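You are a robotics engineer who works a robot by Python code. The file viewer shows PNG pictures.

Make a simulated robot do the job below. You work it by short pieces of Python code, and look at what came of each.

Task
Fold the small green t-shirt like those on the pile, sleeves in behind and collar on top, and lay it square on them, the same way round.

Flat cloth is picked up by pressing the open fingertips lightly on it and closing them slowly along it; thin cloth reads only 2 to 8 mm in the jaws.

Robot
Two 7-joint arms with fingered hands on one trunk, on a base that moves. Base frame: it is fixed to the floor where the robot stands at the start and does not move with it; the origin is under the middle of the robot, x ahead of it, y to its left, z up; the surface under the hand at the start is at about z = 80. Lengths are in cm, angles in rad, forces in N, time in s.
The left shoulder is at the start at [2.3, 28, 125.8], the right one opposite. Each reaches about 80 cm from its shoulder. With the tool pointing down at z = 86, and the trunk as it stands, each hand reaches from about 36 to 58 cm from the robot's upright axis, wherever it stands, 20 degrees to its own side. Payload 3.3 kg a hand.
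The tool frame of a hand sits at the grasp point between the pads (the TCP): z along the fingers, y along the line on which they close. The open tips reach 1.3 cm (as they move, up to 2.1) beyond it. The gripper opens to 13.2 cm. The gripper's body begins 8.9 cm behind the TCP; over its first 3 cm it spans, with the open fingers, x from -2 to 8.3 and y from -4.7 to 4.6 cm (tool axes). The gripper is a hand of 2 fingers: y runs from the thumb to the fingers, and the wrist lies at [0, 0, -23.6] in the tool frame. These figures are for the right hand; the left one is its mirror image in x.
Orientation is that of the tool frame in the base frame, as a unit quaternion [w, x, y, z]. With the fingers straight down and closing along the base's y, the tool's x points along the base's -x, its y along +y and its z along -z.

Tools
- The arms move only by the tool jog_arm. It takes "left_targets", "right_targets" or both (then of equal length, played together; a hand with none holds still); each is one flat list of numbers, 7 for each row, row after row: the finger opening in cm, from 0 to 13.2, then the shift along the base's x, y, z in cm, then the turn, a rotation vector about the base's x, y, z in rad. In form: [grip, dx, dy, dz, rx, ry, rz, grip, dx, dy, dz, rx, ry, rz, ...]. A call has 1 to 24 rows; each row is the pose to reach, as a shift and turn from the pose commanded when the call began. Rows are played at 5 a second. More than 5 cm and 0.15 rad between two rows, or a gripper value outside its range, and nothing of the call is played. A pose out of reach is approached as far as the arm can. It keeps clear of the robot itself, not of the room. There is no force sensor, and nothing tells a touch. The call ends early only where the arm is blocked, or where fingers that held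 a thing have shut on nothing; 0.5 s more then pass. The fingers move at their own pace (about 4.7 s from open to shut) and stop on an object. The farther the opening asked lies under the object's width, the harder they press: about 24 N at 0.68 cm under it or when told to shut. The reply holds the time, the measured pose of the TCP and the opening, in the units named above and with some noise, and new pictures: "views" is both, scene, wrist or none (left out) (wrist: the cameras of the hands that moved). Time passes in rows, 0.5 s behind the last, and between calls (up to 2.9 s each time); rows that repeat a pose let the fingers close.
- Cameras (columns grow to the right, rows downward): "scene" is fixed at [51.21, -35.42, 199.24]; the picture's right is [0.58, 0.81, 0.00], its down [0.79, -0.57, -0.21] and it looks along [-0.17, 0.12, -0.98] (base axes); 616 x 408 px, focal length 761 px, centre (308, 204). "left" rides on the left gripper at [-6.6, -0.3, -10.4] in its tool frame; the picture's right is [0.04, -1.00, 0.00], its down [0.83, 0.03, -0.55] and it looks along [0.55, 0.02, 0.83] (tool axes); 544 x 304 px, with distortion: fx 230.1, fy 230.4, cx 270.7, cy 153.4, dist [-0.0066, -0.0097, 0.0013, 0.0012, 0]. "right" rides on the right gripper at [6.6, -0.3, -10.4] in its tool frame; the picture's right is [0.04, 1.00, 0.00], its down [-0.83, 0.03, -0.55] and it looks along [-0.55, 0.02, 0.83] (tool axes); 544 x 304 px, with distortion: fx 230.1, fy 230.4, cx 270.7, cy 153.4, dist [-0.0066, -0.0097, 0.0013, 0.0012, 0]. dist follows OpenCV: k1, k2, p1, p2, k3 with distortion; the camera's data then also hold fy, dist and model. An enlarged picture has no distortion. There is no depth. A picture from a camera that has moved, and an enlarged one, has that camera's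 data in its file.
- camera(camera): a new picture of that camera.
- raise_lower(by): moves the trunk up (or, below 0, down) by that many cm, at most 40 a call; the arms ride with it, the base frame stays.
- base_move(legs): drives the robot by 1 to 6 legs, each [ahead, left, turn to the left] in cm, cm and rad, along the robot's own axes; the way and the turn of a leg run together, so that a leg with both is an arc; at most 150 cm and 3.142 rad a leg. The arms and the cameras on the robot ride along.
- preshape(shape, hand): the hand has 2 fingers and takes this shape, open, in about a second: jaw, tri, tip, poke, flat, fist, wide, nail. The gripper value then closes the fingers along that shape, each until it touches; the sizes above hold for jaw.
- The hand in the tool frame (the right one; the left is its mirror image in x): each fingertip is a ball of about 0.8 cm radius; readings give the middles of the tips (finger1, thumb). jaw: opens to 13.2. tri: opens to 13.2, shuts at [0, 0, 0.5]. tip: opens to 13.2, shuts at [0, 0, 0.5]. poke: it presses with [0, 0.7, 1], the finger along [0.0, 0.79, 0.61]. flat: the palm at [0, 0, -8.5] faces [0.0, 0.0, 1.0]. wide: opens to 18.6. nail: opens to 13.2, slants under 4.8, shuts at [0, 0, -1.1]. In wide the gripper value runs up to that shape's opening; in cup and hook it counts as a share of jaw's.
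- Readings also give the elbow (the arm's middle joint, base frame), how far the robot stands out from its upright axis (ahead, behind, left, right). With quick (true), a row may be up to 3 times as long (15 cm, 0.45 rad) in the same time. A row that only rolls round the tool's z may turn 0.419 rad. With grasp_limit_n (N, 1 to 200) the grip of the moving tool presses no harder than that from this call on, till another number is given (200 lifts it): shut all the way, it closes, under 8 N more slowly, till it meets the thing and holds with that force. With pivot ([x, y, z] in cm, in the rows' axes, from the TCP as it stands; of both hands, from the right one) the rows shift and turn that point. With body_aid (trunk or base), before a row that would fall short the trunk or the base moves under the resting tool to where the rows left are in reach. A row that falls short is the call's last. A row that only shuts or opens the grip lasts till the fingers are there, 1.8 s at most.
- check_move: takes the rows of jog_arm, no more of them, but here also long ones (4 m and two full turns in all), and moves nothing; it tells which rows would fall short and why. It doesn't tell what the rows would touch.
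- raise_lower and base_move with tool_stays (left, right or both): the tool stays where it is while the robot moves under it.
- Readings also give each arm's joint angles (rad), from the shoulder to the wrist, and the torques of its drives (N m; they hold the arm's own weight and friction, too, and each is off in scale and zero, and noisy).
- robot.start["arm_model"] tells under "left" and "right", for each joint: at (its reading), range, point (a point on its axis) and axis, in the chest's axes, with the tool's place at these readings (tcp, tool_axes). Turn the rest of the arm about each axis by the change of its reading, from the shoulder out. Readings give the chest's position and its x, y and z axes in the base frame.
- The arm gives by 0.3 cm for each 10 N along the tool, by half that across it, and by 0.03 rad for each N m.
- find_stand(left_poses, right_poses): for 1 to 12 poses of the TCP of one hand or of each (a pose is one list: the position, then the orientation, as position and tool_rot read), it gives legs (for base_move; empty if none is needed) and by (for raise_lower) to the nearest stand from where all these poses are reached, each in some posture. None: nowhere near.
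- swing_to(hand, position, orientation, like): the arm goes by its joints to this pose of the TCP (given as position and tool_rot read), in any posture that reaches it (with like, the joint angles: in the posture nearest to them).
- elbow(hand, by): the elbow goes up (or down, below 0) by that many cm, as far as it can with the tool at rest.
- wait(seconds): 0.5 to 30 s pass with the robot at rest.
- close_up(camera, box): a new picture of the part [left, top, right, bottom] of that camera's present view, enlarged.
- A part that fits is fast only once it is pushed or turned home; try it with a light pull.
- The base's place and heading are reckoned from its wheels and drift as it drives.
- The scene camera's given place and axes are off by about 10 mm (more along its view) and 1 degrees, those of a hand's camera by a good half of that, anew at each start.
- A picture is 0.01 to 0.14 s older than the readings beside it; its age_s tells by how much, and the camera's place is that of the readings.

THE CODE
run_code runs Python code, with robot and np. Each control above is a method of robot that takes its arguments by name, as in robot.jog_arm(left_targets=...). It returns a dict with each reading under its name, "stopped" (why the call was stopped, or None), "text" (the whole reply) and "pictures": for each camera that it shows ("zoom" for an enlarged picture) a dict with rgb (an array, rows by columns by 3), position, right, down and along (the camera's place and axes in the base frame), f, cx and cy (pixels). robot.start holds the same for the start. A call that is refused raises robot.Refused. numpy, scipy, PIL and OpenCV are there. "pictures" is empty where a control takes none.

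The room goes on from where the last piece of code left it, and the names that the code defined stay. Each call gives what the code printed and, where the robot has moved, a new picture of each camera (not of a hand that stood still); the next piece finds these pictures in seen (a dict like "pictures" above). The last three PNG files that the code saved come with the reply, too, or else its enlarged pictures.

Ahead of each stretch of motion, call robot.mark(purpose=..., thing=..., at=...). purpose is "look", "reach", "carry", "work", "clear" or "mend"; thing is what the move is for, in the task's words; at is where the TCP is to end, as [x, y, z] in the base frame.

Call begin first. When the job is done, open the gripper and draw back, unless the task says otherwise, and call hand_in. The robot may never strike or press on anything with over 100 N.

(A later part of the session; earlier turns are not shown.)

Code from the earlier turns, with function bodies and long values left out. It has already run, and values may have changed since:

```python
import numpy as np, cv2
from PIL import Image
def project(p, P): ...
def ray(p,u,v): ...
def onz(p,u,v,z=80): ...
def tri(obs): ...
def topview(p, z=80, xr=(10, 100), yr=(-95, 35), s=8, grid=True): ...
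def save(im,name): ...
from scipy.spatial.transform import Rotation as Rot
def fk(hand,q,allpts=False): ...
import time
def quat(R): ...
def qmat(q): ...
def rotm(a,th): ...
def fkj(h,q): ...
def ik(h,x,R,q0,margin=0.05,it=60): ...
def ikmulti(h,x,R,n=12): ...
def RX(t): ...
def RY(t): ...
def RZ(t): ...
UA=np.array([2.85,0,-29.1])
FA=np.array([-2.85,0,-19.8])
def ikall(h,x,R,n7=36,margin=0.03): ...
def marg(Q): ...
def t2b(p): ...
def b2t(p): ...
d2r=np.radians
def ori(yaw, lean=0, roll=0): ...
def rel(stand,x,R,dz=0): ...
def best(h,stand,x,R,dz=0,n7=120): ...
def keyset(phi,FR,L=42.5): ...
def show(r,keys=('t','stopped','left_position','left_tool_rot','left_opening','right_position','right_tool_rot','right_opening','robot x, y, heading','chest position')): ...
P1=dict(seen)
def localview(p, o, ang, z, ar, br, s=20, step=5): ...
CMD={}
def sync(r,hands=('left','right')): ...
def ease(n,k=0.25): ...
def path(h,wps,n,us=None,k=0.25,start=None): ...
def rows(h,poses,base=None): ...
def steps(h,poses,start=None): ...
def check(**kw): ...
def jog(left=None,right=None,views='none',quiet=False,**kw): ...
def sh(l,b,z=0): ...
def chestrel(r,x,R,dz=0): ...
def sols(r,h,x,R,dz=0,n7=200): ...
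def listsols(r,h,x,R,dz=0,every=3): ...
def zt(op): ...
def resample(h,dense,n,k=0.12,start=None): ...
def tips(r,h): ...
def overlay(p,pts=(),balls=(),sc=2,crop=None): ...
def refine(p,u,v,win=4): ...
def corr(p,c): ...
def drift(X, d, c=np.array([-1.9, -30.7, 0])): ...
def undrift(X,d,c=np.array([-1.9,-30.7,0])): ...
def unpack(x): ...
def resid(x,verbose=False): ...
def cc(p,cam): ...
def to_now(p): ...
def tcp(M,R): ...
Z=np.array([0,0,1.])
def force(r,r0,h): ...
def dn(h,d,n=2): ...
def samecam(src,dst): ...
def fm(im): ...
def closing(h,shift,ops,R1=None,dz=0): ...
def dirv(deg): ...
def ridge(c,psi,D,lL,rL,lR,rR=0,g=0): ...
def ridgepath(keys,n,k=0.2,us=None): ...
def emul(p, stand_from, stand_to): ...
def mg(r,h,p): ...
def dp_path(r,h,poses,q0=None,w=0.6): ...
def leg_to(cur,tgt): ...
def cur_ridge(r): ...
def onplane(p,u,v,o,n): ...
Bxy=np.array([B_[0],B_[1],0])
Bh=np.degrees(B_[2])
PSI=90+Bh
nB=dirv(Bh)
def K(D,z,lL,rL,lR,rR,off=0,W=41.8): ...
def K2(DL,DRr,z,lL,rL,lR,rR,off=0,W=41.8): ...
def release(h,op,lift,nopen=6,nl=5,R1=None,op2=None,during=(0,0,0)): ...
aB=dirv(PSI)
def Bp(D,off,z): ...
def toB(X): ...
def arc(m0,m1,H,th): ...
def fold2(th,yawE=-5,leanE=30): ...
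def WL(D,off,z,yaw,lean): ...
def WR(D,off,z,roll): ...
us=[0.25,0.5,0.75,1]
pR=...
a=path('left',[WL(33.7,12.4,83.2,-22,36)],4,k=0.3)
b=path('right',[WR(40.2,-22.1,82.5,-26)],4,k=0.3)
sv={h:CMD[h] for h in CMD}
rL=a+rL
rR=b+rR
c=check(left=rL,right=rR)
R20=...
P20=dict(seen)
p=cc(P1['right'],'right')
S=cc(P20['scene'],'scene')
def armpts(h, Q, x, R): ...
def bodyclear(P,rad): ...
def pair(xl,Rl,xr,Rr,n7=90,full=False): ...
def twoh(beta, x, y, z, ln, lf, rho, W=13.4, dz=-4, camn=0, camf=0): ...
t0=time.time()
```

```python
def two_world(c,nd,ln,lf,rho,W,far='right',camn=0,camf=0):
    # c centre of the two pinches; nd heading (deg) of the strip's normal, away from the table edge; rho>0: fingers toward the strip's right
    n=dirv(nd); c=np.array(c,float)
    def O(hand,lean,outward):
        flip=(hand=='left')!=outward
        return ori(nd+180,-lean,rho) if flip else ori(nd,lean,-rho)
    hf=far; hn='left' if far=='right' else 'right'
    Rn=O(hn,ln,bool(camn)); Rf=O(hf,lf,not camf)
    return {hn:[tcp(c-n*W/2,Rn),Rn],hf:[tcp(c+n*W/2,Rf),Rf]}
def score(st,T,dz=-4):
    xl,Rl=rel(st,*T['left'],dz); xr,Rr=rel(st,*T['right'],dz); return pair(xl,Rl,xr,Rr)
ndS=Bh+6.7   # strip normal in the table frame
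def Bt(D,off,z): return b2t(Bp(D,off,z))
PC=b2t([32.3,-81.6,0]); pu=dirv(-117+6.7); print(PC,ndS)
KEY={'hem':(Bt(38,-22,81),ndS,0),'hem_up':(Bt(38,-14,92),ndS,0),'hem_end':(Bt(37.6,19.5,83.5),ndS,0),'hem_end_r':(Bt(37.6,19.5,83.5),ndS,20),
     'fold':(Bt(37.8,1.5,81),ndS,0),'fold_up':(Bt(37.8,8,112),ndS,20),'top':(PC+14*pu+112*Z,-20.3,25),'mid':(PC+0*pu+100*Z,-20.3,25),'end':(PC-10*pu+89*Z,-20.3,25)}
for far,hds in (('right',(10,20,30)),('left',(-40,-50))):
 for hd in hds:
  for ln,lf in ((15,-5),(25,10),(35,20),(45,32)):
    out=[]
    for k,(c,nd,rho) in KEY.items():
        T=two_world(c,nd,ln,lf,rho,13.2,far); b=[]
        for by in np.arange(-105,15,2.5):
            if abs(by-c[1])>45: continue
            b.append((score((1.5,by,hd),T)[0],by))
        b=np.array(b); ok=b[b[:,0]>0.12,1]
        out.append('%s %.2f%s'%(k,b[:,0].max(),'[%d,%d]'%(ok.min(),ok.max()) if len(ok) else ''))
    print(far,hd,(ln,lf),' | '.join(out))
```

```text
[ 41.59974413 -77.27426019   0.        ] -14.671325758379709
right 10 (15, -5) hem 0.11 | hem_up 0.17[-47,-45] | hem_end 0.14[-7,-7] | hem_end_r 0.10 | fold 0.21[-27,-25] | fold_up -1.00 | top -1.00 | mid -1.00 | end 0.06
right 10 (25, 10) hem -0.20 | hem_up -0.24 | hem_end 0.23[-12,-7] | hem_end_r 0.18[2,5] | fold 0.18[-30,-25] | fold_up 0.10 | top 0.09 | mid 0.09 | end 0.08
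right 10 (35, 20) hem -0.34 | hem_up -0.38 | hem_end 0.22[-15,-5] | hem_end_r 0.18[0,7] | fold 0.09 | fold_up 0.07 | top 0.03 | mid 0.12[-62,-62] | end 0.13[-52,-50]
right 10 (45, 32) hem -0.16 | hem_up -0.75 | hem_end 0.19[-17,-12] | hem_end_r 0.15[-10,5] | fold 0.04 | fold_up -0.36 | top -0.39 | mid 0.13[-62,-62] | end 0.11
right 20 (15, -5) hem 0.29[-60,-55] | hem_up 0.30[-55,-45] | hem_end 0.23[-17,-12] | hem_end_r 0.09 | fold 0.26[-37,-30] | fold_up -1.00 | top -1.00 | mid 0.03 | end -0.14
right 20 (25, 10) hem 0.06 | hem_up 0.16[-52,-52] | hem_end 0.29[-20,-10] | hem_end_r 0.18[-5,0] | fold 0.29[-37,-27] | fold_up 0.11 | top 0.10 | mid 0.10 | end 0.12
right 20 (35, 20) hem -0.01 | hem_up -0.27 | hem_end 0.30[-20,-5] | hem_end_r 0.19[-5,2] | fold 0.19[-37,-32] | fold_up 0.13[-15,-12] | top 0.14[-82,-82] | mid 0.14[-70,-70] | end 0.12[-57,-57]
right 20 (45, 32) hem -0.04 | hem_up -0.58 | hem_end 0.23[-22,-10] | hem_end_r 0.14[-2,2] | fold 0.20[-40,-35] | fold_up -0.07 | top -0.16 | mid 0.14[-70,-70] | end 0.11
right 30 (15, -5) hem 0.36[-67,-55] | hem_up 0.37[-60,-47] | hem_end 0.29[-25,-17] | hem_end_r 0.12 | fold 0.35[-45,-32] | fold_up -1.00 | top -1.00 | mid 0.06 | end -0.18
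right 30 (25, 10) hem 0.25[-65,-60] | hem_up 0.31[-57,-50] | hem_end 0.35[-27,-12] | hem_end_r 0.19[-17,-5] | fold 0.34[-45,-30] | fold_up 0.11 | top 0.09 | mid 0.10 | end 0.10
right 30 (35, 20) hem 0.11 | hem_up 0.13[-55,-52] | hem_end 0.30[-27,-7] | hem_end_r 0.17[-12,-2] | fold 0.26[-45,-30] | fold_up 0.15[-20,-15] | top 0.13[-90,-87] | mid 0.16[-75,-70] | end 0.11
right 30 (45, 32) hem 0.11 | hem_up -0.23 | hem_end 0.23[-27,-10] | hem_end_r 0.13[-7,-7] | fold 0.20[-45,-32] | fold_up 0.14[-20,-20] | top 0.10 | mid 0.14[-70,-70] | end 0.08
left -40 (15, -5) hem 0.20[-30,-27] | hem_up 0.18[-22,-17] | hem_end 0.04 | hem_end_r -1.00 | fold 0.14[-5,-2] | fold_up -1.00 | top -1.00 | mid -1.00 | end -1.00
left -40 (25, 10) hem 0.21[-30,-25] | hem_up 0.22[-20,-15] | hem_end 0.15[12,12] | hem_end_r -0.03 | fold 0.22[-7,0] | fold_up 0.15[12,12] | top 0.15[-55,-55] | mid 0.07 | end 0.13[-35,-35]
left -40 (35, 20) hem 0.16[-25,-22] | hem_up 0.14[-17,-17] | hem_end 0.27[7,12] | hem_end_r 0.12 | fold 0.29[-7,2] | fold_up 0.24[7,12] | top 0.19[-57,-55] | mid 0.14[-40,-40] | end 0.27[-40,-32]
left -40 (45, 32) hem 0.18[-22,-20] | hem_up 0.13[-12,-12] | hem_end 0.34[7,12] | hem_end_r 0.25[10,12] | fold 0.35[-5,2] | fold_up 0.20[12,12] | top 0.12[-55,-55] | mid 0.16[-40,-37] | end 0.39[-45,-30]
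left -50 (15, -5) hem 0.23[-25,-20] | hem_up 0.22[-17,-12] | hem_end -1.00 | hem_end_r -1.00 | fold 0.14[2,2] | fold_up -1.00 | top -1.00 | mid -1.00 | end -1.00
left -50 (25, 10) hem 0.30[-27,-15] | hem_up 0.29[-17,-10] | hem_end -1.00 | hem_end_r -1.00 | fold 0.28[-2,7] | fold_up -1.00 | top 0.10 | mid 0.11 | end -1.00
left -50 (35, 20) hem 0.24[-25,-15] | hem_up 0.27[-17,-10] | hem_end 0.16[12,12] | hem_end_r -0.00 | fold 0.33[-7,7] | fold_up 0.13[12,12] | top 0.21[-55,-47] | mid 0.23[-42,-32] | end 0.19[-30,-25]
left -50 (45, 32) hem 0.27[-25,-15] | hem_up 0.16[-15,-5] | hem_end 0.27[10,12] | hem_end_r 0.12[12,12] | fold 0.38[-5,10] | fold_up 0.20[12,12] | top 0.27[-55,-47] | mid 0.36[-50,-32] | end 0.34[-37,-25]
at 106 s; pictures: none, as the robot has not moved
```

```python
KEY['hem_end']=(Bt(37.6,19,83.5),ndS,0); KEY['hem_end_r']=(Bt(37.6,19,83.5),ndS,15)
for dz in (-4,-9):
 for camn in (0,1):
  for hd in (-38,-45):
   for ln,lf in ((30,18),(37,27),(45,35)):
    out=[]
    for k,(c,nd,rho) in KEY.items():
        T=two_world(c,nd,ln,lf,rho,13.2,'left',camn=camn); b=[]
        for by in np.arange(-75,13,2.):
            if abs(by-c[1])>50: continue
            b.append((score((1.5,by,hd),T,dz)[0],by))
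        b=np.array(b); ok=b[b[:,0]>0.15,1]
        out.append('%s %.2f%s'%(k,b[:,0].max(),'[%d,%d]'%(ok.min(),ok.max()) if len(ok) else ''))
    print(dz,camn,hd,(ln,lf),' | '.join(out))
```

```text
-4 0 -38 (30, 18) hem 0.15 | hem_up 0.15[-17,-17] | hem_end 0.16[11,11] | hem_end_r 0.04 | fold 0.22[-7,-1] | fold_up 0.19[9,11] | top 0.17[-57,-57] | mid 0.10 | end 0.24[-39,-33]
-4 0 -38 (37, 27) hem 0.18[-23,-23] | hem_up 0.13 | hem_end 0.30[7,11] | hem_end_r 0.16[11,11] | fold 0.31[-7,1] | fold_up 0.22[9,11] | top 0.18[-57,-55] | mid 0.12 | end 0.31[-41,-33]
-4 0 -38 (45, 35) hem 0.16[-21,-21] | hem_up 0.12 | hem_end 0.33[7,11] | hem_end_r 0.25[11,11] | fold 0.33[-7,3] | fold_up 0.08 | top 0.08 | mid 0.18[-39,-39] | end 0.33[-45,-31]
-4 0 -45 (30, 18) hem 0.24[-27,-19] | hem_up 0.23[-17,-13] | hem_end 0.11 | hem_end_r -0.02 | fold 0.29[-7,5] | fold_up 0.10 | top 0.18[-53,-53] | mid 0.11 | end 0.19[-31,-29]
-4 0 -45 (37, 27) hem 0.26[-25,-19] | hem_up 0.16[-15,-9] | hem_end 0.23[9,11] | hem_end_r 0.11 | fold 0.34[-7,5] | fold_up 0.16[11,11] | top 0.22[-55,-51] | mid 0.18[-37,-35] | end 0.30[-37,-27]
-4 0 -45 (45, 35) hem 0.29[-23,-17] | hem_up 0.16[-9,-9] | hem_end 0.26[9,11] | hem_end_r 0.18[11,11] | fold 0.33[-7,7] | fold_up 0.17[11,11] | top 0.23[-55,-51] | mid 0.28[-43,-35] | end 0.33[-41,-27]
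-4 1 -38 (30, 18) hem 0.15 | hem_up 0.15[-17,-17] | hem_end 0.16[11,11] | hem_end_r 0.04 | fold 0.16[-7,-1] | fold_up 0.16[9,11] | top 0.16[-57,-57] | mid 0.10 | end 0.16[-39,-33]
-4 1 -38 (37, 27) hem 0.05 | hem_up 0.05 | hem_end 0.05 | hem_end_r 0.05 | fold 0.05 | fold_up 0.05 | top 0.05 | mid 0.05 | end 0.05
-4 1 -38 (45, 35) hem -0.04 | hem_up -0.04 | hem_end -0.04 | hem_end_r -0.04 | fold -0.04 | fold_up -0.04 | top -0.04 | mid -0.04 | end -0.04
-4 1 -45 (30, 18) hem 0.16[-27,-19] | hem_up 0.16[-17,-13] | hem_end 0.11 | hem_end_r -0.02 | fold 0.16[-7,5] | fold_up 0.11 | top 0.16[-53,-53] | mid 0.12 | end 0.16[-31,-29]
-4 1 -45 (37, 27) hem 0.05 | hem_up 0.05 | hem_end 0.05 | hem_end_r 0.05 | fold 0.05 | fold_up 0.05 | top 0.05 | mid 0.05 | end 0.05
-4 1 -45 (45, 35) hem -0.04 | hem_up -0.04 | hem_end -0.04 | hem_end_r -0.04 | fold -0.04 | fold_up -0.04 | top -0.04 | mid -0.04 | end -0.04
-9 0 -38 (30, 18) hem 0.14 | hem_up 0.15 | hem_end 0.14 | hem_end_r 0.14 | fold 0.22[-5,-1] | fold_up 0.19[9,11] | top 0.17[-57,-57] | mid 0.12 | end 0.15
-9 0 -38 (37, 27) hem 0.14 | hem_up 0.05 | hem_end 0.14 | hem_end_r 0.22[9,11] | fold 0.26[-7,1] | fold_up 0.21[9,11] | top 0.20[-59,-57] | mid 0.17[-41,-41] | end 0.21[-37,-31]
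-9 0 -38 (45, 35) hem 0.10 | hem_up 0.09 | hem_end 0.25[9,11] | hem_end_r 0.17[11,11] | fold 0.26[-3,3] | fold_up 0.21[11,11] | top 0.13 | mid 0.16[-41,-41] | end 0.30[-43,-29]
-9 0 -45 (30, 18) hem 0.23[-27,-19] | hem_up 0.21[-19,-13] | hem_end 0.07 | hem_end_r -0.02 | fold 0.25[-3,5] | fold_up 0.12 | top 0.17[-55,-53] | mid 0.13 | end 0.17[-29,-29]
-9 0 -45 (37, 27) hem 0.21[-21,-19] | hem_up 0.15[-15,-15] | hem_end 0.11 | hem_end_r 0.09 | fold 0.27[-5,7] | fold_up 0.20[11,11] | top 0.22[-57,-53] | mid 0.19[-37,-37] | end 0.27[-35,-27]
-9 0 -45 (45, 35) hem 0.22[-21,-17] | hem_up 0.11 | hem_end 0.25[9,11] | hem_end_r 0.10 | fold 0.29[-3,7] | fold_up 0.24[11,11] | top 0.24[-55,-53] | mid 0.21[-39,-35] | end 0.33[-41,-25]
-9 1 -38 (30, 18) hem 0.13 | hem_up 0.15 | hem_end 0.13 | hem_end_r 0.14 | fold 0.16[-5,-1] | fold_up 0.16[9,11] | top 0.16[-57,-57] | mid 0.12 | end 0.15
-9 1 -38 (37, 27) hem 0.05 | hem_up 0.05 | hem_end 0.05 | hem_end_r 0.05 | fold 0.05 | fold_up 0.05 | top 0.05 | mid 0.05 | end 0.05
-9 1 -38 (45, 35) hem -0.04 | hem_up -0.04 | hem_end -0.04 | hem_end_r -0.04 | fold -0.04 | fold_up -0.04 | top -0.04 | mid -0.04 | end -0.04
-9 1 -45 (30, 18) hem 0.16[-27,-19] | hem_up 0.16[-19,-13] | hem_end 0.07 | hem_end_r -0.02 | fold 0.16[-3,5] | fold_up 0.12 | top 0.16[-53,-53] | mid 0.12 | end 0.16[-29,-29]
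-9 1 -45 (37, 27) hem 0.05 | hem_up 0.05 | hem_end 0.05 | hem_end_r 0.05 | fold 0.05 | fold_up 0.05 | top 0.05 | mid 0.05 | end 0.05
-9 1 -45 (45, 35) hem -0.04 | hem_up -0.04 | hem_end -0.04 | hem_end_r -0.04 | fold -0.04 | fold_up -0.04 | top -0.04 | mid -0.04 | end -0.04
at 106 s; pictures: none, as the robot has not moved
```

```python
zh=robot.close_up(camera='right',box=[150,10,410,156])['pictures']['zoom']
Rr=cc(P20['right'],'right')
print(toB(onz(Rr,165,36,80.8)),toB(onz(Rr,396,68,80.8)),toB(onz(Rr,398,92,80.8)))
aT=dirv(ndS+90)
for ln,lf in ((37,27),(40,32),(44,36)):
  for hd in (-42,-46):
    for ey,Dl in ((8,28),(10,28),(10,31)):
        se=(1.7,ey,hd); s0_=(1.7-Dl*aT[0],ey-Dl*aT[1],hd)
        out=[score(s0_,two_world(Bt(38.1,-22.3,81),ndS,ln,lf,-4,15.6,'left'))[0],score(s0_,two_world(Bt(38.1,-20.5,81),ndS,ln,lf,-7,15.6,'left'))[0],
             score(s0_,two_world(Bt(38.1,-15.5,90),ndS,ln,lf,5,15.6,'left'))[0],score(se,two_world(Bt(37.6,18.5,83.5),ndS,ln,lf,10,15.6,'left'))[0]]
        print((ln,lf),hd,ey,Dl,np.round(out,2))
```

```text
[ 47.5  -23.63  80.8 ] [ 28.79 -22.07  80.8 ] [ 27.74 -19.9   80.8 ]
(37, 27) -42 8 28 [0.11 0.15 0.24 0.07]
(37, 27) -42 10 28 [-1.   -1.    0.3   0.13]
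(37, 27) -42 10 31 [0.16 0.19 0.21 0.13]
(37, 27) -46 8 28 [0.23 0.25 0.13 0.06]
(37, 27) -46 10 28 [0.13 0.17 0.17 0.13]
(37, 27) -46 10 31 [0.26 0.29 0.1  0.13]
(40, 32) -42 8 28 [0.14 0.17 0.27 0.06]
(40, 32) -42 10 28 [-1.    0.07  0.29  0.19]
(40, 32) -42 10 31 [0.18 0.22 0.25 0.19]
(40, 32) -46 8 28 [0.25 0.27 0.19 0.01]
(40, 32) -46 10 28 [0.16 0.19 0.21 0.15]
(40, 32) -46 10 31 [0.29 0.31 0.14 0.15]
(44, 36) -42 8 28 [0.16 0.19 0.29 0.  ]
(44, 36) -42 10 28 [0.03 0.09 0.27 0.12]
(44, 36) -42 10 31 [0.21 0.23 0.3  0.12]
(44, 36) -46 8 28 [ 0.27  0.29  0.28 -0.04]
(44, 36) -46 10 28 [0.17 0.21 0.29 0.09]
(44, 36) -46 10 31 [0.3  0.32 0.26 0.09]
at 106 s; pictures: 119_zoom.png
```

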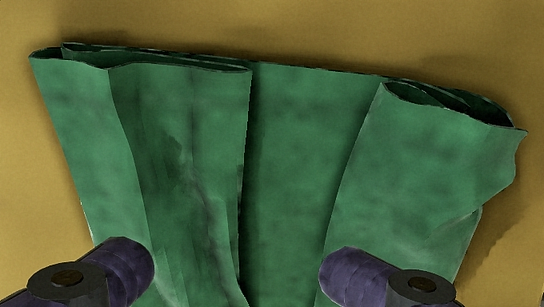

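```python
for hd in (-36,-40,-44):
  for ey in (2,4,6,8):
    se=(1.7,ey,hd); lc=23.3*np.sin(d2r(-hd))+(31-ey)*np.cos(d2r(hd))-3.2-25
    out=[score(se,two_world(Bt(37.6,18.5,83.5),ndS,ln,lf,rho,15.6,'left'))[0] for ln,lf in ((40,32),(44,38)) for rho in (10,0,-10)]
    st=[score((1.7-Dl*aT[0],ey-Dl*aT[1],hd),two_world(Bt(38.1,-22.3,81),ndS,40,32,-4,15.6,'left'))[0] for Dl in (24,27,30)]
    print(hd,ey,'leg',round(lc,1),np.round(out,2),'start',np.round(st,2))
```

```text
-36 2 leg 9.0 [-0.22 -0.12  0.   -0.25 -0.18 -0.07] start [0.07 0.2  0.31]
-36 4 leg 7.3 [-0.11 -0.01  0.11 -0.16 -0.07  0.04] start [-1.    0.12  0.23]
-36 6 leg 5.7 [ 0.    0.11  0.23 -0.05  0.03  0.14] start [-1.   -1.    0.16]
-36 8 leg 4.1 [0.12 0.22 0.26 0.05 0.14 0.25] start [-1.   -1.    0.06]
-40 2 leg 9.0 [-0.28 -0.17 -0.03 -0.3  -0.22 -0.09] start [0.17 0.29 0.35]
-40 4 leg 7.5 [-0.16 -0.04  0.1  -0.2  -0.11  0.02] start [0.08 0.22 0.32]
-40 6 leg 5.9 [-0.04  0.08  0.22 -0.09  0.01  0.14] start [-1.    0.13  0.25]
-40 8 leg 4.4 [0.08 0.21 0.21 0.02 0.13 0.23] start [-1.   -1.    0.17]
-44 2 leg 8.8 [-0.35 -0.22 -0.06 -0.34 -0.26 -0.12] start [0.27 0.35 0.33]
-44 4 leg 7.4 [-0.23 -0.09  0.07 -0.25 -0.15 -0.  ] start [0.2  0.3  0.37]
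-44 6 leg 6.0 [-0.1   0.04  0.18 -0.14 -0.02  0.12] start [0.1  0.23 0.33]
-44 8 leg 4.5 [ 0.03  0.18  0.2  -0.02  0.11  0.18] start [-1.    0.15  0.28]
at 106 s; pictures: none, as the robot has not moved
```

```python
HD=-40
def stand(tx,ty,hd): b=t2b([tx,ty,0]); return np.array([b[0],b[1],d2r(hd-6.7)])
C_=stand(1.7-32*aT[0],8-32*aT[1],HD); cur=np.array(R20['robot x, y, heading'])
def TW(D,off,z,rho,g,ln=40,lf=32,W=15.6,nd=None):
    T=two_world(Bp(D,off,z),Bh if nd is None else nd,ln,lf,rho,W,'left'); return {h:T[h]+[g] for h in T}
hov=TW(37.6,-22.3,87.5,-3.5,3.8); low=TW(38.1,-22.3,81,-3.5,3.8)
st={h:emul(CMD[h],cur,C_) for h in CMD}
pp={h:path(h,[hov[h]],14,start=st[h])+[low[h]] for h in CMD}
c=check(**{h:[emul(p,C_,cur) for p in pp[h]] for h in pp})
leg=leg_to(cur,C_); print(leg,[steps(h,pp[h][:-1],st[h]) for h in pp])
if 'would fall short' not in c['text']:
    robot.mark(purpose='reach',thing='green t-shirt, hem corners',at=hov['left'][0].round(1).tolist())
    r=robot.base_move(legs=[leg]); show(r); sync(r); R21=r
    if not r['stopped']:
        pp={h:path(h,[hov[h]],14) for h in CMD}
        c=check(**pp)
        if 'would fall short' not in c['text']: r=jog(**pp); R22=r
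```

```text
every row is in reach
left fingertips at the last pose, as now bent (base frame): [[51.5, -24.8, 81.1], [51.9, -31.0, 80.8]]
right fingertips at the last pose, as now bent (base frame): [[36.0, -25.9, 81.2], [36.4, -32.1, 80.8]]
[-3.99, -8.78, -0.4421] [(np.float64(1.81), 0.084), (np.float64(2.3), 0.112)]
t 107.2
stopped None
left_position [23.62, -38.03, 90.71]
left_tool_rot [0.085, 0.559, 0.823, -0.059]
left_opening 4.45
right_position [1.57, -65.31, 90.42]
right_tool_rot [0.139, -0.358, 0.923, 0.007]
right_opening 4.52
robot x, y, heading [-9.24, -22.66, -0.819]
chest position [-8.72, -23.06, 121.91]
every row is in reach
left fingertips at the last pose, as now bent (base frame): [[34.4, -51.5, 87.7], [32.1, -57.3, 87.4]]
right fingertips at the last pose, as now bent (base frame): [[19.9, -45.8, 87.7], [17.6, -51.5, 87.3]]
left pos [33.02, -54.31, 87.98] err [ 0.   -0.02  0.06] [-0.003  0.003 -0.002] open 3.8 tips [[-0.02, 2.65, 0.56], [0.01, -2.72, 0.51]] 
   q [1.649, -0.314, -2.138, 0.972, -1.267, -0.169, -1.381] tau [14.81, 0.13, 2.99, -2.13, -0.37, -0.32, 0.01]
right pos [18.44, -48.56, 87.89] err [0.   0.02 0.01] [0.    0.    0.001] open 3.8 tips [[0.02, 2.81, 0.62], [-0.06, -2.68, 0.51]] 
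   q [1.398, -0.002, -1.768, 1.902, -1.262, -0.932, 1.381] tau [10.04, 0.11, 4.24, 1.12, 0.38, -0.68, 0.13]
at 111 s; pictures: scene, right, left
```

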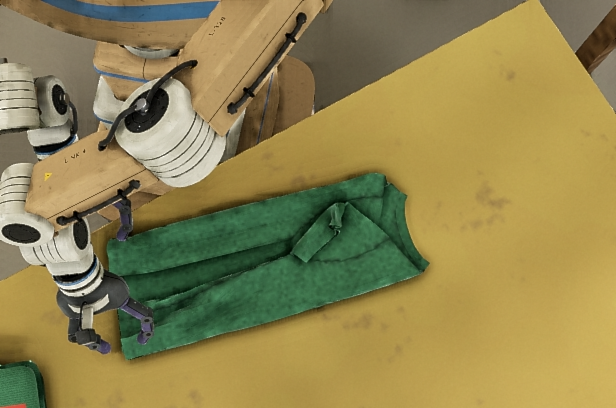

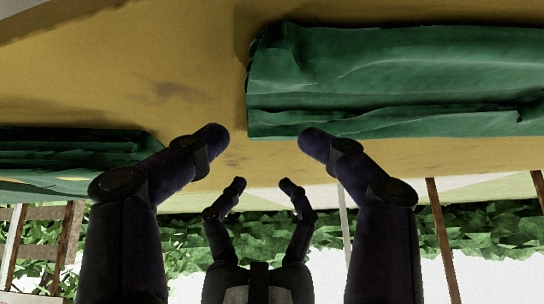

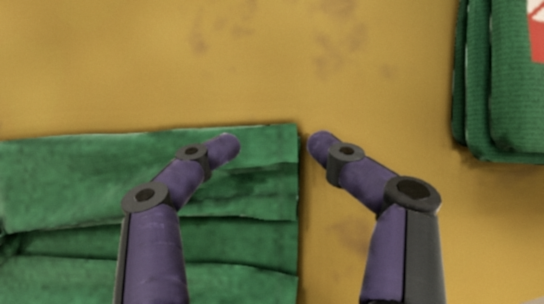

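```python
P22=dict(seen)
L=cc(P22['left'],'left'); Rr=cc(P22['right'],'right'); S=cc(P22['scene'],'scene')
print('far corner L',toB(onz(L,297,124,80.7)),'hem mid',toB(onz(L,298,250,80.4)),'far edge',toB(onz(L,10,141,80.7)))
print('far corner R',toB(onz(Rr,247,138,81.0)),'near corner R',toB(onz(Rr,268,24,80.5)),toB(onz(Rr,247,70,81.3)))
print('tri',toB(tri([(L,297,124),(Rr,247,138)])[0]))
save(np.hstack([localview(L,Bxy,Bh,80.7,(24,54),(-32,-8),s=20),localview(S,Bxy,Bh,80.7,(24,54),(-32,-8),s=20)]),'z3.png')
save(overlay(S,balls=tips(R22,'left')+tips(R22,'right'),sc=4,crop=(40,190,240,380)),'oS.png')
```

```text
far corner L [ 47.42 -23.98  80.7 ] hem mid [ 36.23 -23.79  80.4 ] far edge [46.89  4.57 80.7 ]
far corner R [ 47.04 -24.34  81.  ] near corner R [ 28.53 -21.9   80.5 ] [ 31.88 -23.37  81.3 ]
tri [ 47.4  -24.17  80.87]
at 111 s; pictures: z3.png, oS.png
```

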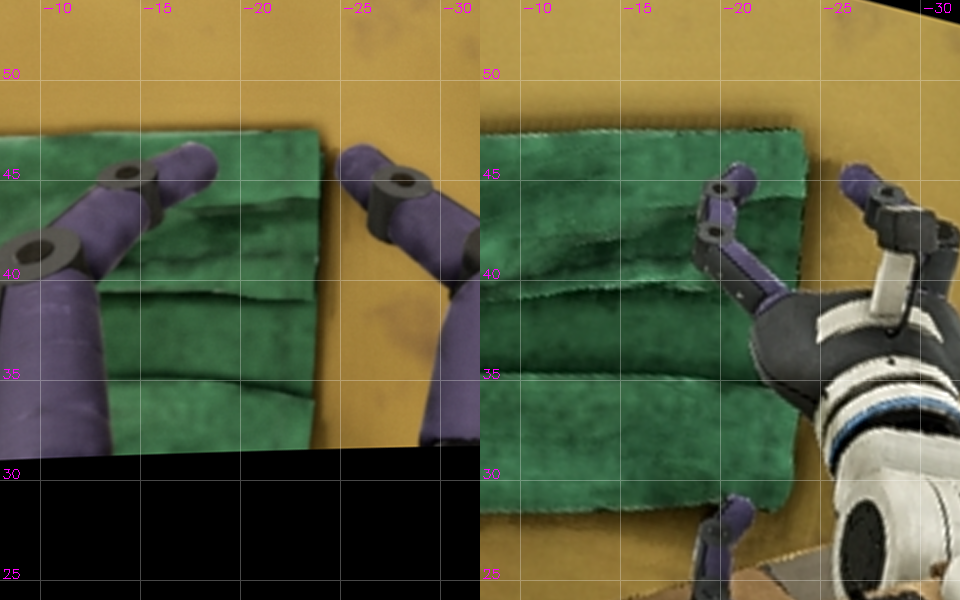

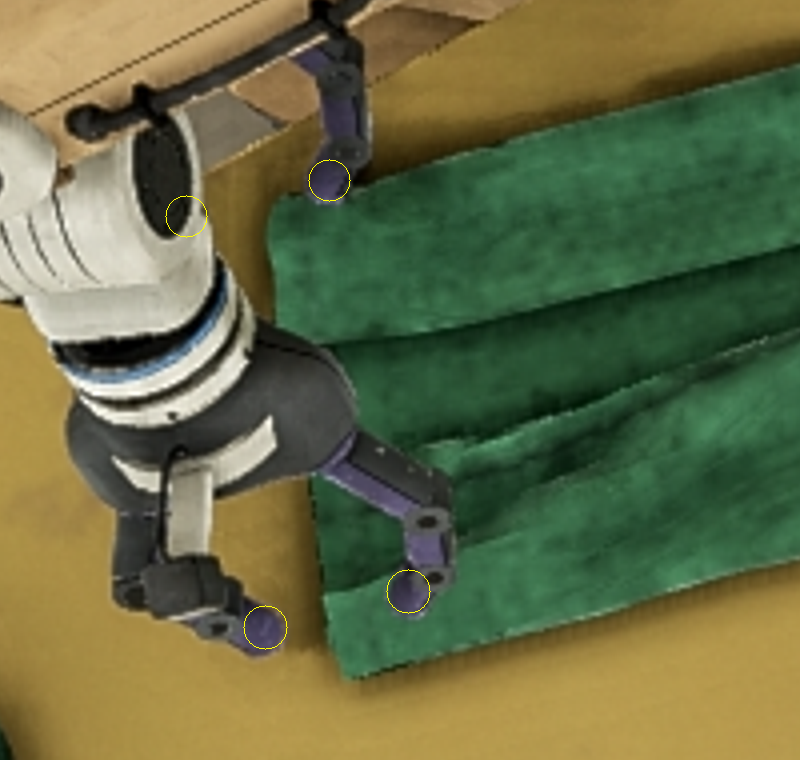

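```python
def TW2(pn,pf,rho,g,ln=40,lf=32,nd=None):
    nd=Bh if nd is None else nd
    Rn=ori(nd,ln,-rho); Rf=ori(nd,lf,-rho)
    return {'right':[tcp(pn,Rn),Rn,g],'left':[tcp(pf,Rf),Rf,g]}
g0=TW2(Bp(30.8,-21.95,80.92),Bp(45.6,-22.65,80.92),-3.5,4.2)
pp={h:path(h,[[g0[h][0]+1.5*Z,g0[h][1],4.2],g0[h]],8,k=0.4) for h in g0}
c=check(**pp)
if 'would fall short' not in c['text']:
    r=jog(**pp); R23=r
    for h in ('left','right'): print(h,force(R23,R22,h),[toB(t) for t in tips(r,h)])
```

```text
every row is in reach
left fingertips at the last pose, as now bent (base frame): [[34.2, -52.3, 81.1], [32.2, -57.4, 80.8]]
right fingertips at the last pose, as now bent (base frame): [[20.9, -46.1, 81.0], [18.8, -51.2, 80.8]]
left pos [33.03, -54.76, 81.62] err [-0.04 -0.07  0.28] [-0.004 -0.001 -0.   ] open 4.1 tips [[0.02, 2.86, 0.45], [0.03, -2.95, 0.42]] 
   q [1.058, -0.173, -1.084, 0.778, -1.077, -1.29, -2.328] tau [10.7, -2.01, 2.18, 1.95, 0.01, 0.28, -0.04]
right pos [19.58, -48.64, 81.58] err [ 0.08 -0.02  0.28] [-0.009 -0.002  0.   ] open 4.14 tips [[-0.04, 2.95, 0.59], [0.03, -2.89, 0.36]] 
   q [1.302, 0.007, -1.937, 1.733, -0.846, -0.981, 1.04] tau [7.54, -0.52, 2.16, 0.77, 0.16, 1.18, 0.21]
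left (array([ 4.3,  2. , -0.9]), array([-4.11, -2.14, -0.81,  4.08,  0.38,  0.6 , -0.05])) [array([ 45.54, -19.88,  81.39]), array([ 45.52, -25.68,  81.08])]
right (array([-3.3, -2.5, 12.1]), array([-2.5 , -0.63, -2.08, -0.35, -0.22,  1.86,  0.08])) [array([ 30.98, -18.99,  81.31]), array([ 30.78, -24.83,  81.13])]
at 115 s; pictures: scene, right, left
```

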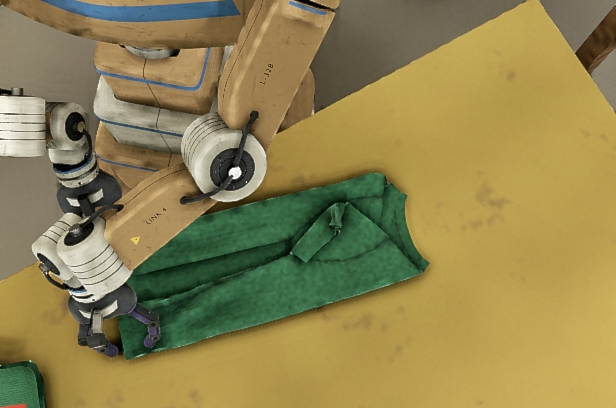

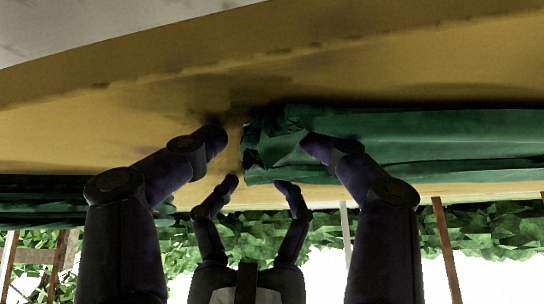

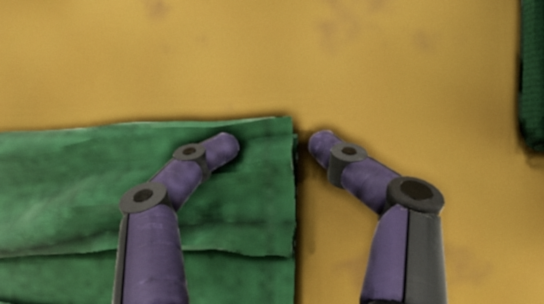

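```python
def closing2(h,shift,ops,Rend,dz=0):
    p,R,g=CMD[h]; m=p+0.5*R[:,2]; out=[]; rv=Rot.from_matrix(Rend@R.T).as_rotvec()
    for o in ops:
        f=min(1,(g-max(o,0.6))/(g-0.6)); Ri=Rot.from_rotvec(rv*f).as_matrix()@R
        out.append([tcp(m+(np.array(shift)+Z*dz)*f,Ri),Ri,o])
    return out
ops=[3.8,3.4,3.0,2.6,2.2,1.8,1.4,0,0,0,0]
pp={'left':closing2('left',1.7*aB,ops,ori(Bh,32,6)),'right':closing2('right',1.7*aB,ops,ori(Bh,40,6),dz=0.03)}
robot.mark(purpose='reach',thing='green t-shirt, pinch hem corners',at=pp['left'][-1][0].round(1).tolist())
r=jog(**pp); R24=r
z=robot.close_up(camera='right',box=[170,70,370,212])['pictures']['zoom']
z=robot.close_up(camera='left',box=[170,70,370,202])['pictures']['zoom']
```

```text
left pos [33.58, -53.14, 81.49] err [-0.11 -0.02  0.15] [-0.004  0.003 -0.003] open 1.14 tips [[-0.01, 0.58, 0.26], [0.02, -1.08, 0.27]] 
   q [1.04, -0.157, -1.052, 0.803, -1.169, -1.34, -2.286] tau [13.59, -2.71, 2.31, 2.36, 0.08, -0.24, 0.07]
right pos [20.16, -47.04, 81.44] err [0.05 0.01 0.11] [-0.003 -0.002  0.001] open 1.14 tips [[-0.04, 0.7, 0.17], [0.04, -1.09, 0.43]] 
   q [1.286, -0.007, -1.936, 1.723, -0.792, -0.972, 1.023] tau [8.43, -1.45, 3.54, 2.02, 0.87, 0.69, 0.17]
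at 117 s; pictures: scene, right, left, 129_zoom.png, 130_zoom.png
```

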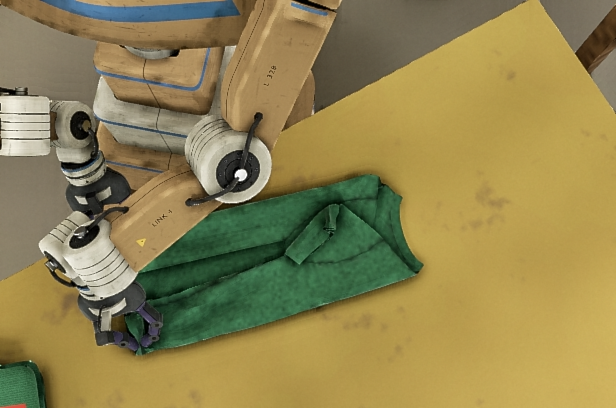

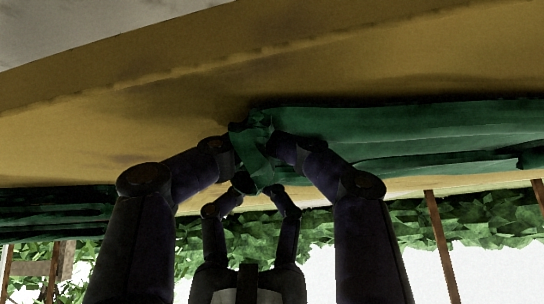

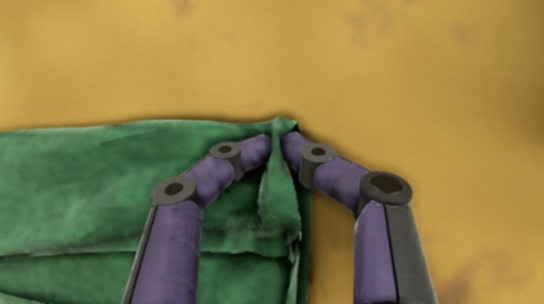

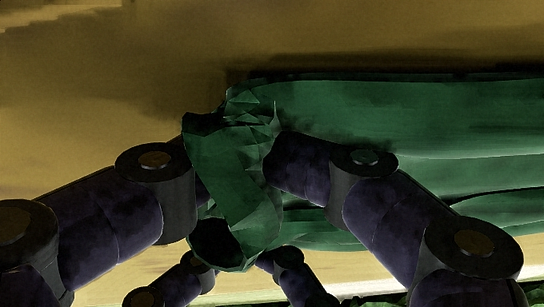

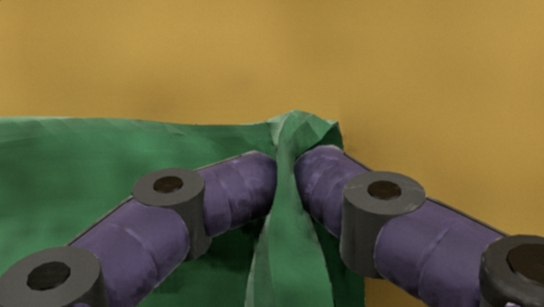

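```python
up=TW2(Bp(30.6,-15.3,90),Bp(45.4,-15.9,90),4,0); mid=TW2(Bp(30.7,-19.0,86),Bp(45.5,-19.6,86),-2,0)
endp=TW2(Bp(30.3,18.5,83.6),Bp(45.1,18.5,83.6),0,0)
cur=np.array(R24['robot x, y, heading']); D_=np.array([*(np.array([cur[0],cur[1],0])+31.5*aB)[:2],cur[2]]); print(b2t([D_[0],D_[1],0]))
pp={h:path(h,[mid[h],up[h]],9,k=0.3) for h in up}
c=check(**{h:pp[h]+[emul(endp[h],D_,cur)] for h in pp})
if 'would fall short' not in c['text']:
    robot.mark(purpose='work',thing='green t-shirt, fold the hem up to the shoulders',at=endp['left'][0].round(1).tolist())
    r=jog(**pp); R25=r
```

```text
[1.46485129 6.89197965 0.        ]
every row is in reach
left fingertips at the last pose, as now bent (base frame): [[36.4, -45.0, 83.9], [35.8, -46.6, 83.8]]
right fingertips at the last pose, as now bent (base frame): [[22.7, -39.5, 83.8], [22.1, -41.2, 83.8]]
left pos [35.28, -48.33, 90.42] err [-0.09 -0.05 -0.  ] [ 0.002 -0.001  0.   ] open 1.03 tips [[-0.01, 0.58, 0.26], [-0.06, -1.05, 0.32]] 
   q [1.616, 0.101, -1.806, 1.543, -1.463, -0.518, -1.208] tau [14.37, -0.29, 4.62, -0.42, -0.26, -0.41, 0.02]
right pos [21.75, -42.29, 90.37] err [-0.    0.02 -0.01] [0.001 0.002 0.003] open 1.03 tips [[0.02, 0.64, 0.23], [0.04, -1.09, 0.43]] 
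   q [0.613, -0.136, -1.225, 1.806, -0.283, -1.702, -0.469] tau [6.95, -5.53, 2.73, 6.12, 0.61, 0.31, 0.1]
at 122 s; pictures: scene, right, left
```

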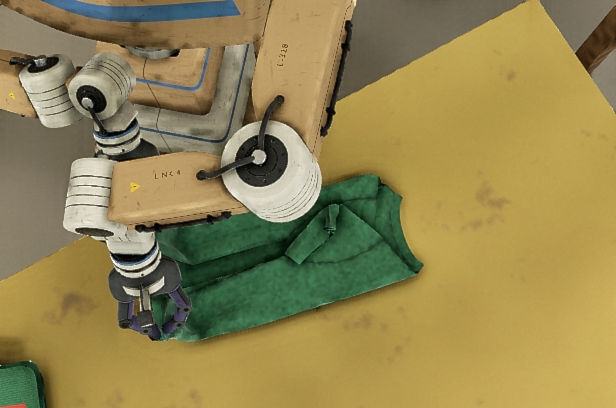

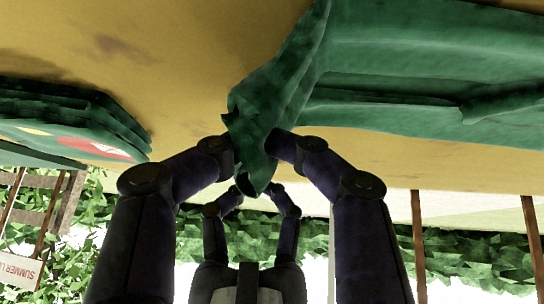

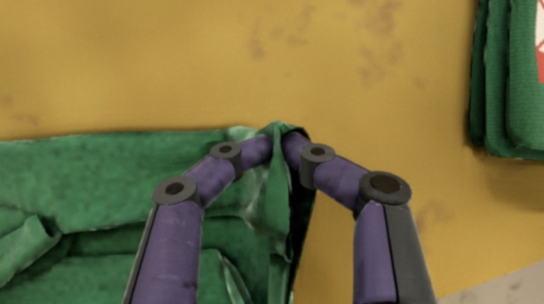

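```python
cur=np.array(R25['robot x, y, heading']); leg=leg_to(cur,D_); leg[2]=0.0; print(leg)
r=robot.base_move(legs=[leg]); show(r); sync(r); R26=r
print([toB(CMD[h][0]+0.5*CMD[h][1][:,2]) for h in CMD], b2t([*r['robot x, y, heading'][:2],0]))
zs=robot.close_up(camera='scene',box=[200,110,500,350])['pictures']['zoom']
S=cc(zs,'scene')
save(localview(S,Bxy,Bh,81.2,(20,58),(-15,32),s=18),'z3.png')
```

```text
[-13.56, 28.43, 0.0]
t 124.1
stopped None
left_position [46.75, -19.0, 90.4]
left_tool_rot [0.264, 0.17, 0.946, -0.084]
left_opening 1.03
right_position [33.26, -12.92, 90.34]
right_tool_rot [0.327, 0.163, 0.926, -0.095]
right_opening 1.03
robot x, y, heading [2.35, 7.0, -0.817]
chest position [2.88, 6.51, 121.92]
[array([45.33, 15.51, 89.98]), array([30.61, 16.26, 89.96])] [1.51725587 7.22637078 0.        ]
at 124 s; pictures: scene, right, left, z3.png
```

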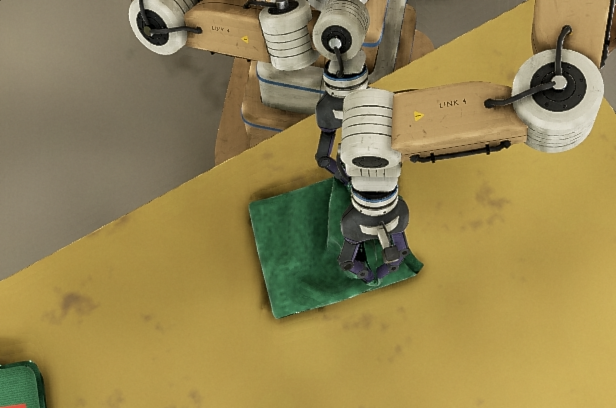

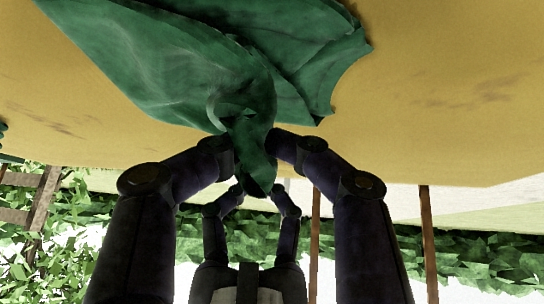

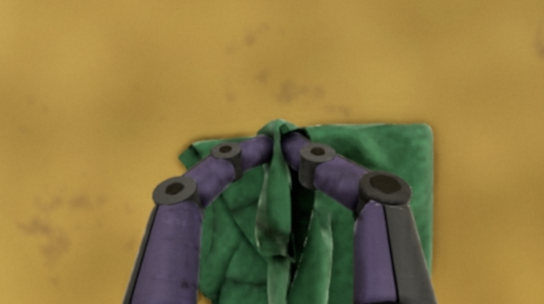

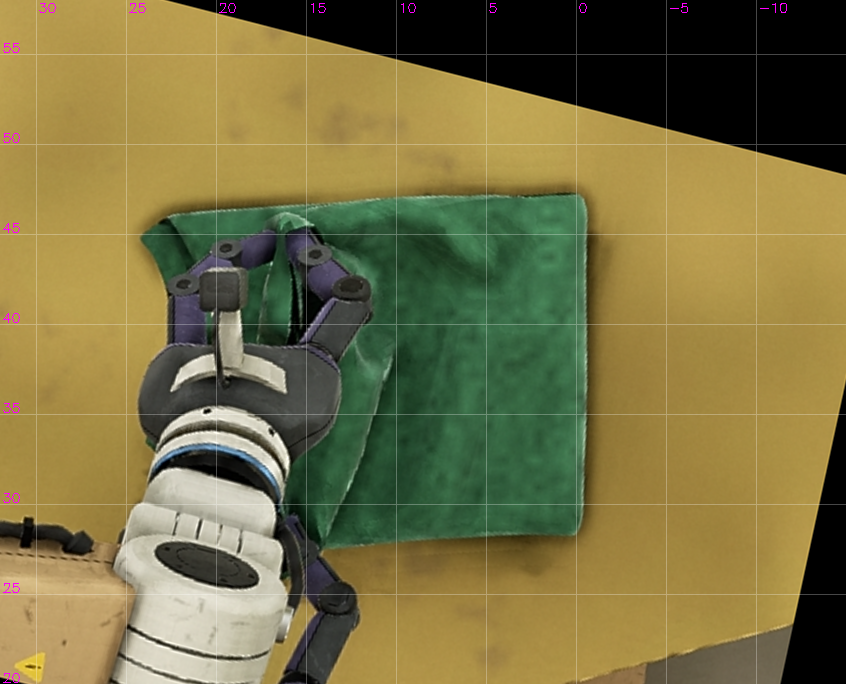

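```python
P26=dict(seen)
z=robot.close_up(camera='right',box=[60,0,390,200])['pictures']['zoom']
a=z['rgb'].astype(float)/255; save(np.array(Image.fromarray((a**0.6*255).astype(np.uint8))
 .resize((1088,int(a.shape[0]*1088/a.shape[1])),Image.LANCZOS))[::-1,::-1].copy(),'z1.png')
z=robot.close_up(camera='left',box=[160,100,460,304])['pictures']['zoom']
a=z['rgb'].astype(float)/255; save(np.array(Image.fromarray((a**0.7*255).astype(np.uint8)).resize((1088,int(a.shape[0]*1088/a.shape[1])),Image.LANCZOS)),'z2.png')
```

```text
at 124 s; pictures: z1.png, z2.png
```

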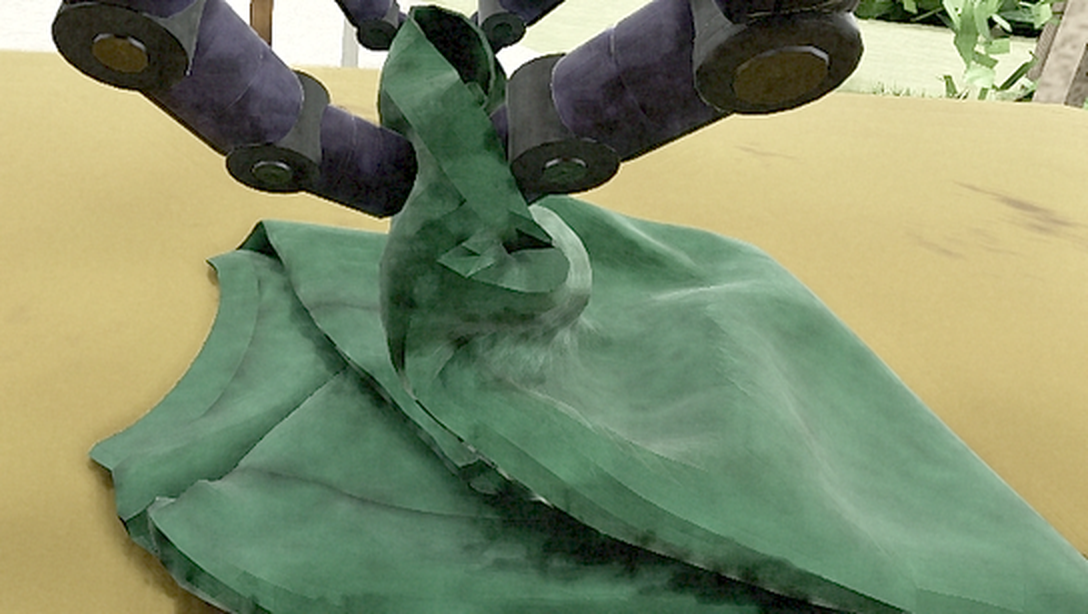

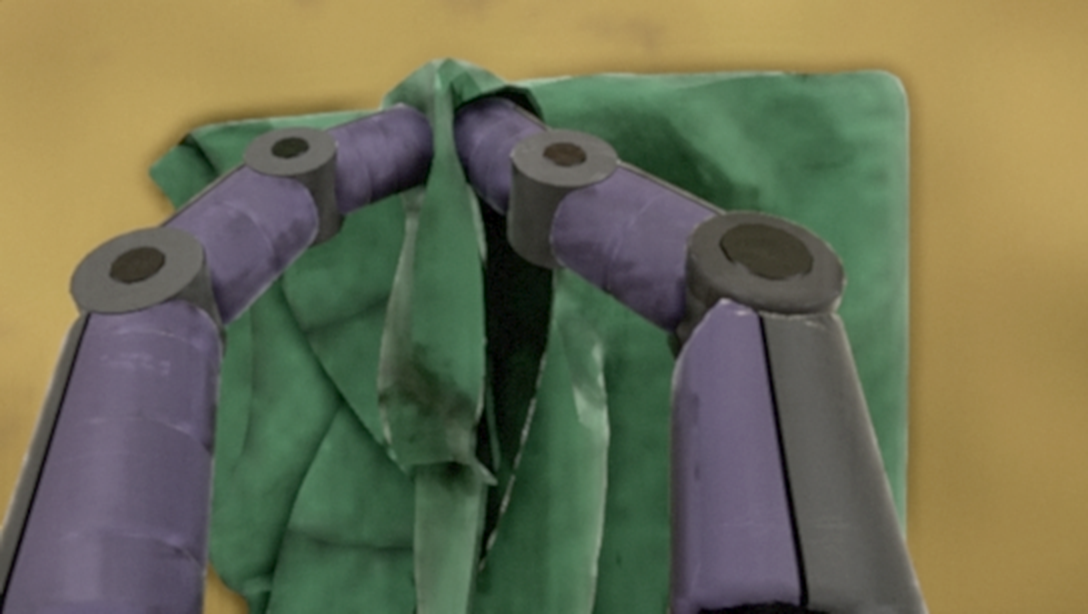

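```python
for rho in (16,10,4,0):
    mid=TW2(Bp(30.7,18.0,86.8),Bp(45.0,17.6,86.8),(rho+4)/2,0); e=TW2(Bp(30.8,19.0,83.3),Bp(44.7,18.7,83.3),rho,0)
    pp={h:path(h,[mid[h],e[h]],8,k=0.35) for h in e}
    c=check(**pp)
    if 'would fall short' not in c['text']:
        print(rho); rho_e=rho
        r=jog(**pp); R27=r
        zs=robot.close_up(camera='scene',box=[200,110,500,350])['pictures']['zoom']
        save(localview(cc(zs,'scene'),Bxy,Bh,81.2,(20,58),(-15,32),s=18),'z3.png')
        break
```

```text
right hand would fall short: row 3, 4, 5, 6, 7, 8 (row 3: the arm would meet the robot's body; short by 0.6 cm and 0.017 rad; no clear posture reaches the last pose from here; it does with the base 0.0 cm ahead and 10.0 to the left; it does with the tool turned by [0.209, -0.035, 0.157] rad about the base axes; with body_aid the robot looks for a place from which the rows are in reach)
left fingertips at the last pose, as now bent (base frame): [[47.7, -15.2, 83.4], [47.2, -16.7, 83.8]]
right fingertips at the last pose, as now bent (base frame): [[34.9, -9.8, 83.3], [34.3, -11.4, 83.8]]
right hand would fall short: row 4, 5, 6, 7, 8 (row 4: the arm would meet the robot's body; short by 0.7 cm and 0.017 rad; no clear posture reaches the last pose from here; it does with the base 0.0 cm ahead and 10.0 to the left; it does with the tool turned by [0.192, -0.052, 0.175] rad about the base axes; with body_aid the robot looks for a place from which the rows are in reach)
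left fingertips at the last pose, as now bent (base frame): [[47.7, -15.2, 83.5], [47.2, -16.7, 83.7]]
right fingertips at the last pose, as now bent (base frame): [[34.9, -9.8, 83.4], [34.3, -11.4, 83.7]]
every row is in reach
left fingertips at the last pose, as now bent (base frame): [[47.7, -15.2, 83.6], [47.2, -16.7, 83.6]]
right fingertips at the last pose, as now bent (base frame): [[34.9, -9.8, 83.4], [34.2, -11.5, 83.5]]
4
left pos [47.34, -15.77, 83.77] err [0.02 0.03 0.05] [ 0.001  0.001 -0.002] open 1.03 tips [[-0.01, 0.58, 0.26], [-0.06, -1.05, 0.32]] 
   q [1.597, 0.115, -2.086, 1.623, -1.222, -0.562, -1.131] tau [14.27, 0.46, 4.27, -0.3, -0.32, -0.33, 0.04]
right pos [34.41, -10.42, 83.68] err [-0.03  0.02 -0.  ] [-0.003 -0.003 -0.002] open 1.03 tips [[0.02, 0.64, 0.23], [-0.05, -1.2, 0.35]] 
   q [0.702, -0.152, -1.487, 1.587, -0.209, -1.508, -0.26] tau [7.21, -5.61, 3.1, 5.89, 0.74, 0.15, 0.09]
at 127 s; pictures: scene, right, left, z3.png
```

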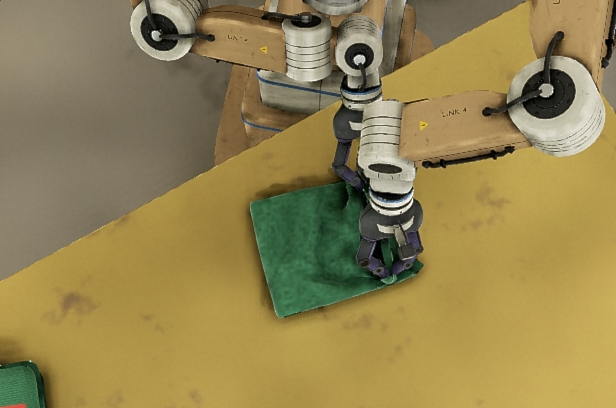

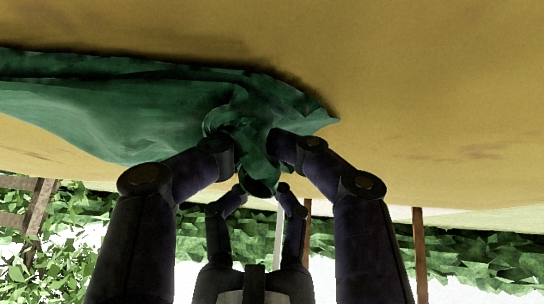

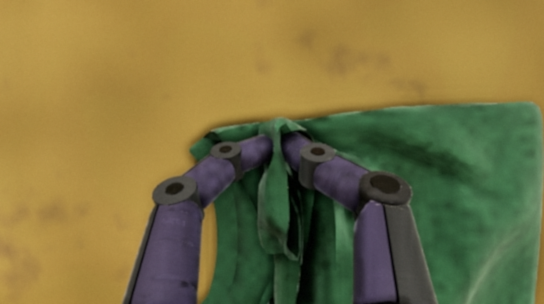

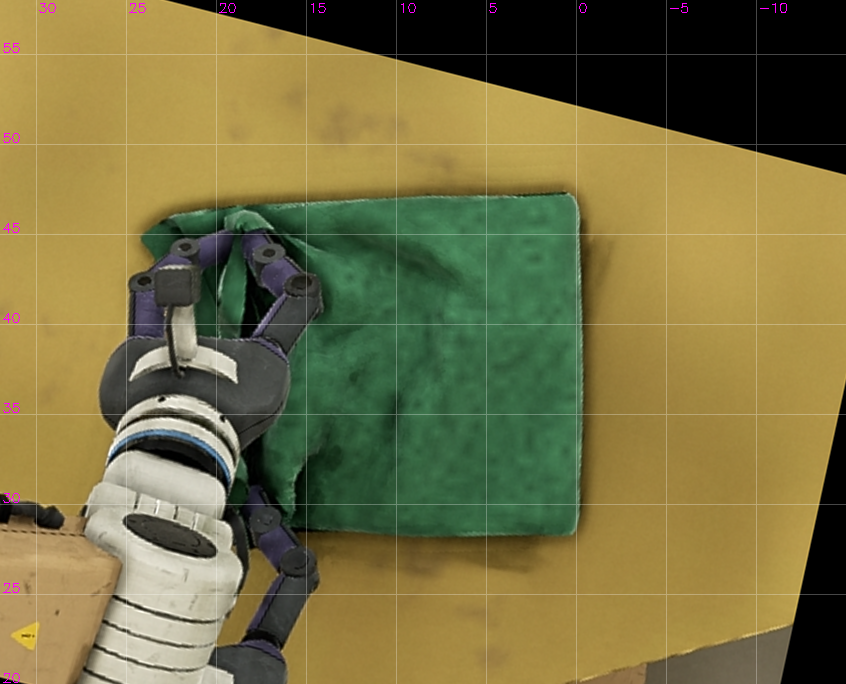

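```python
pp={'left':[],'right':[]}
for i in range(8):
    f=(i+1)/8; o=0.8+3.2*f
    T=TW2(Bp(30.8,19.0+1.7*f,83.3+0.2*f),Bp(44.7,18.7+1.7*f,83.3+0.2*f),4-9*f,o)
    for h in pp: pp[h].append(T[h])
c=check(**pp)
if 'would fall short' not in c['text']:
    robot.mark(purpose='clear',thing='green t-shirt, hem',at=pp['left'][-1][0].round(1).tolist())
    r=jog(**pp); R28=r
    def bright(z,g=0.6,flip=False,w=1088):
        a=z['rgb'].astype(float)/255; im=np.array(Image.fromarray((a**g*255).astype(np.uint8)).resize((w,int(a.shape[0]*w/a.shape[1])),Image.LANCZOS))
        return im[::-1,::-1].copy() if flip else im
    z=robot.close_up(camera='right',box=[100,30,400,210])['pictures']['zoom']; save(bright(z,flip=True),'z1.png')
```

```text
every row is in reach
left fingertips at the last pose, as now bent (base frame): [[48.3, -13.7, 83.9], [47.8, -15.2, 83.6]]
right fingertips at the last pose, as now bent (base frame): [[35.5, -8.2, 83.7], [34.8, -10.0, 83.6]]
left pos [47.95, -14.17, 84.01] err [0.03 0.11 0.09] [0.001 0.003 0.004] open 3.8 tips [[0.0, 2.85, 0.62], [-0.03, -2.9, 0.5]] 
   q [1.616, 0.017, -2.131, 1.536, -1.318, -0.435, -1.136] tau [14.29, 0.45, 3.9, -0.46, -0.45, -0.29, 0.03]
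right pos [35.04, -8.81, 83.85] err [ 0.01  0.1  -0.03] [-0.005  0.002 -0.002] open 3.95 tips [[0.06, 2.8, 0.55], [0.02, -2.79, 0.5]] 
   q [0.653, -0.124, -1.433, 1.616, -0.192, -1.403, -0.243] tau [7.53, -6.69, 2.86, 5.78, 0.96, 0.24, 0.12]
at 130 s; pictures: scene, right, left, z1.png
```

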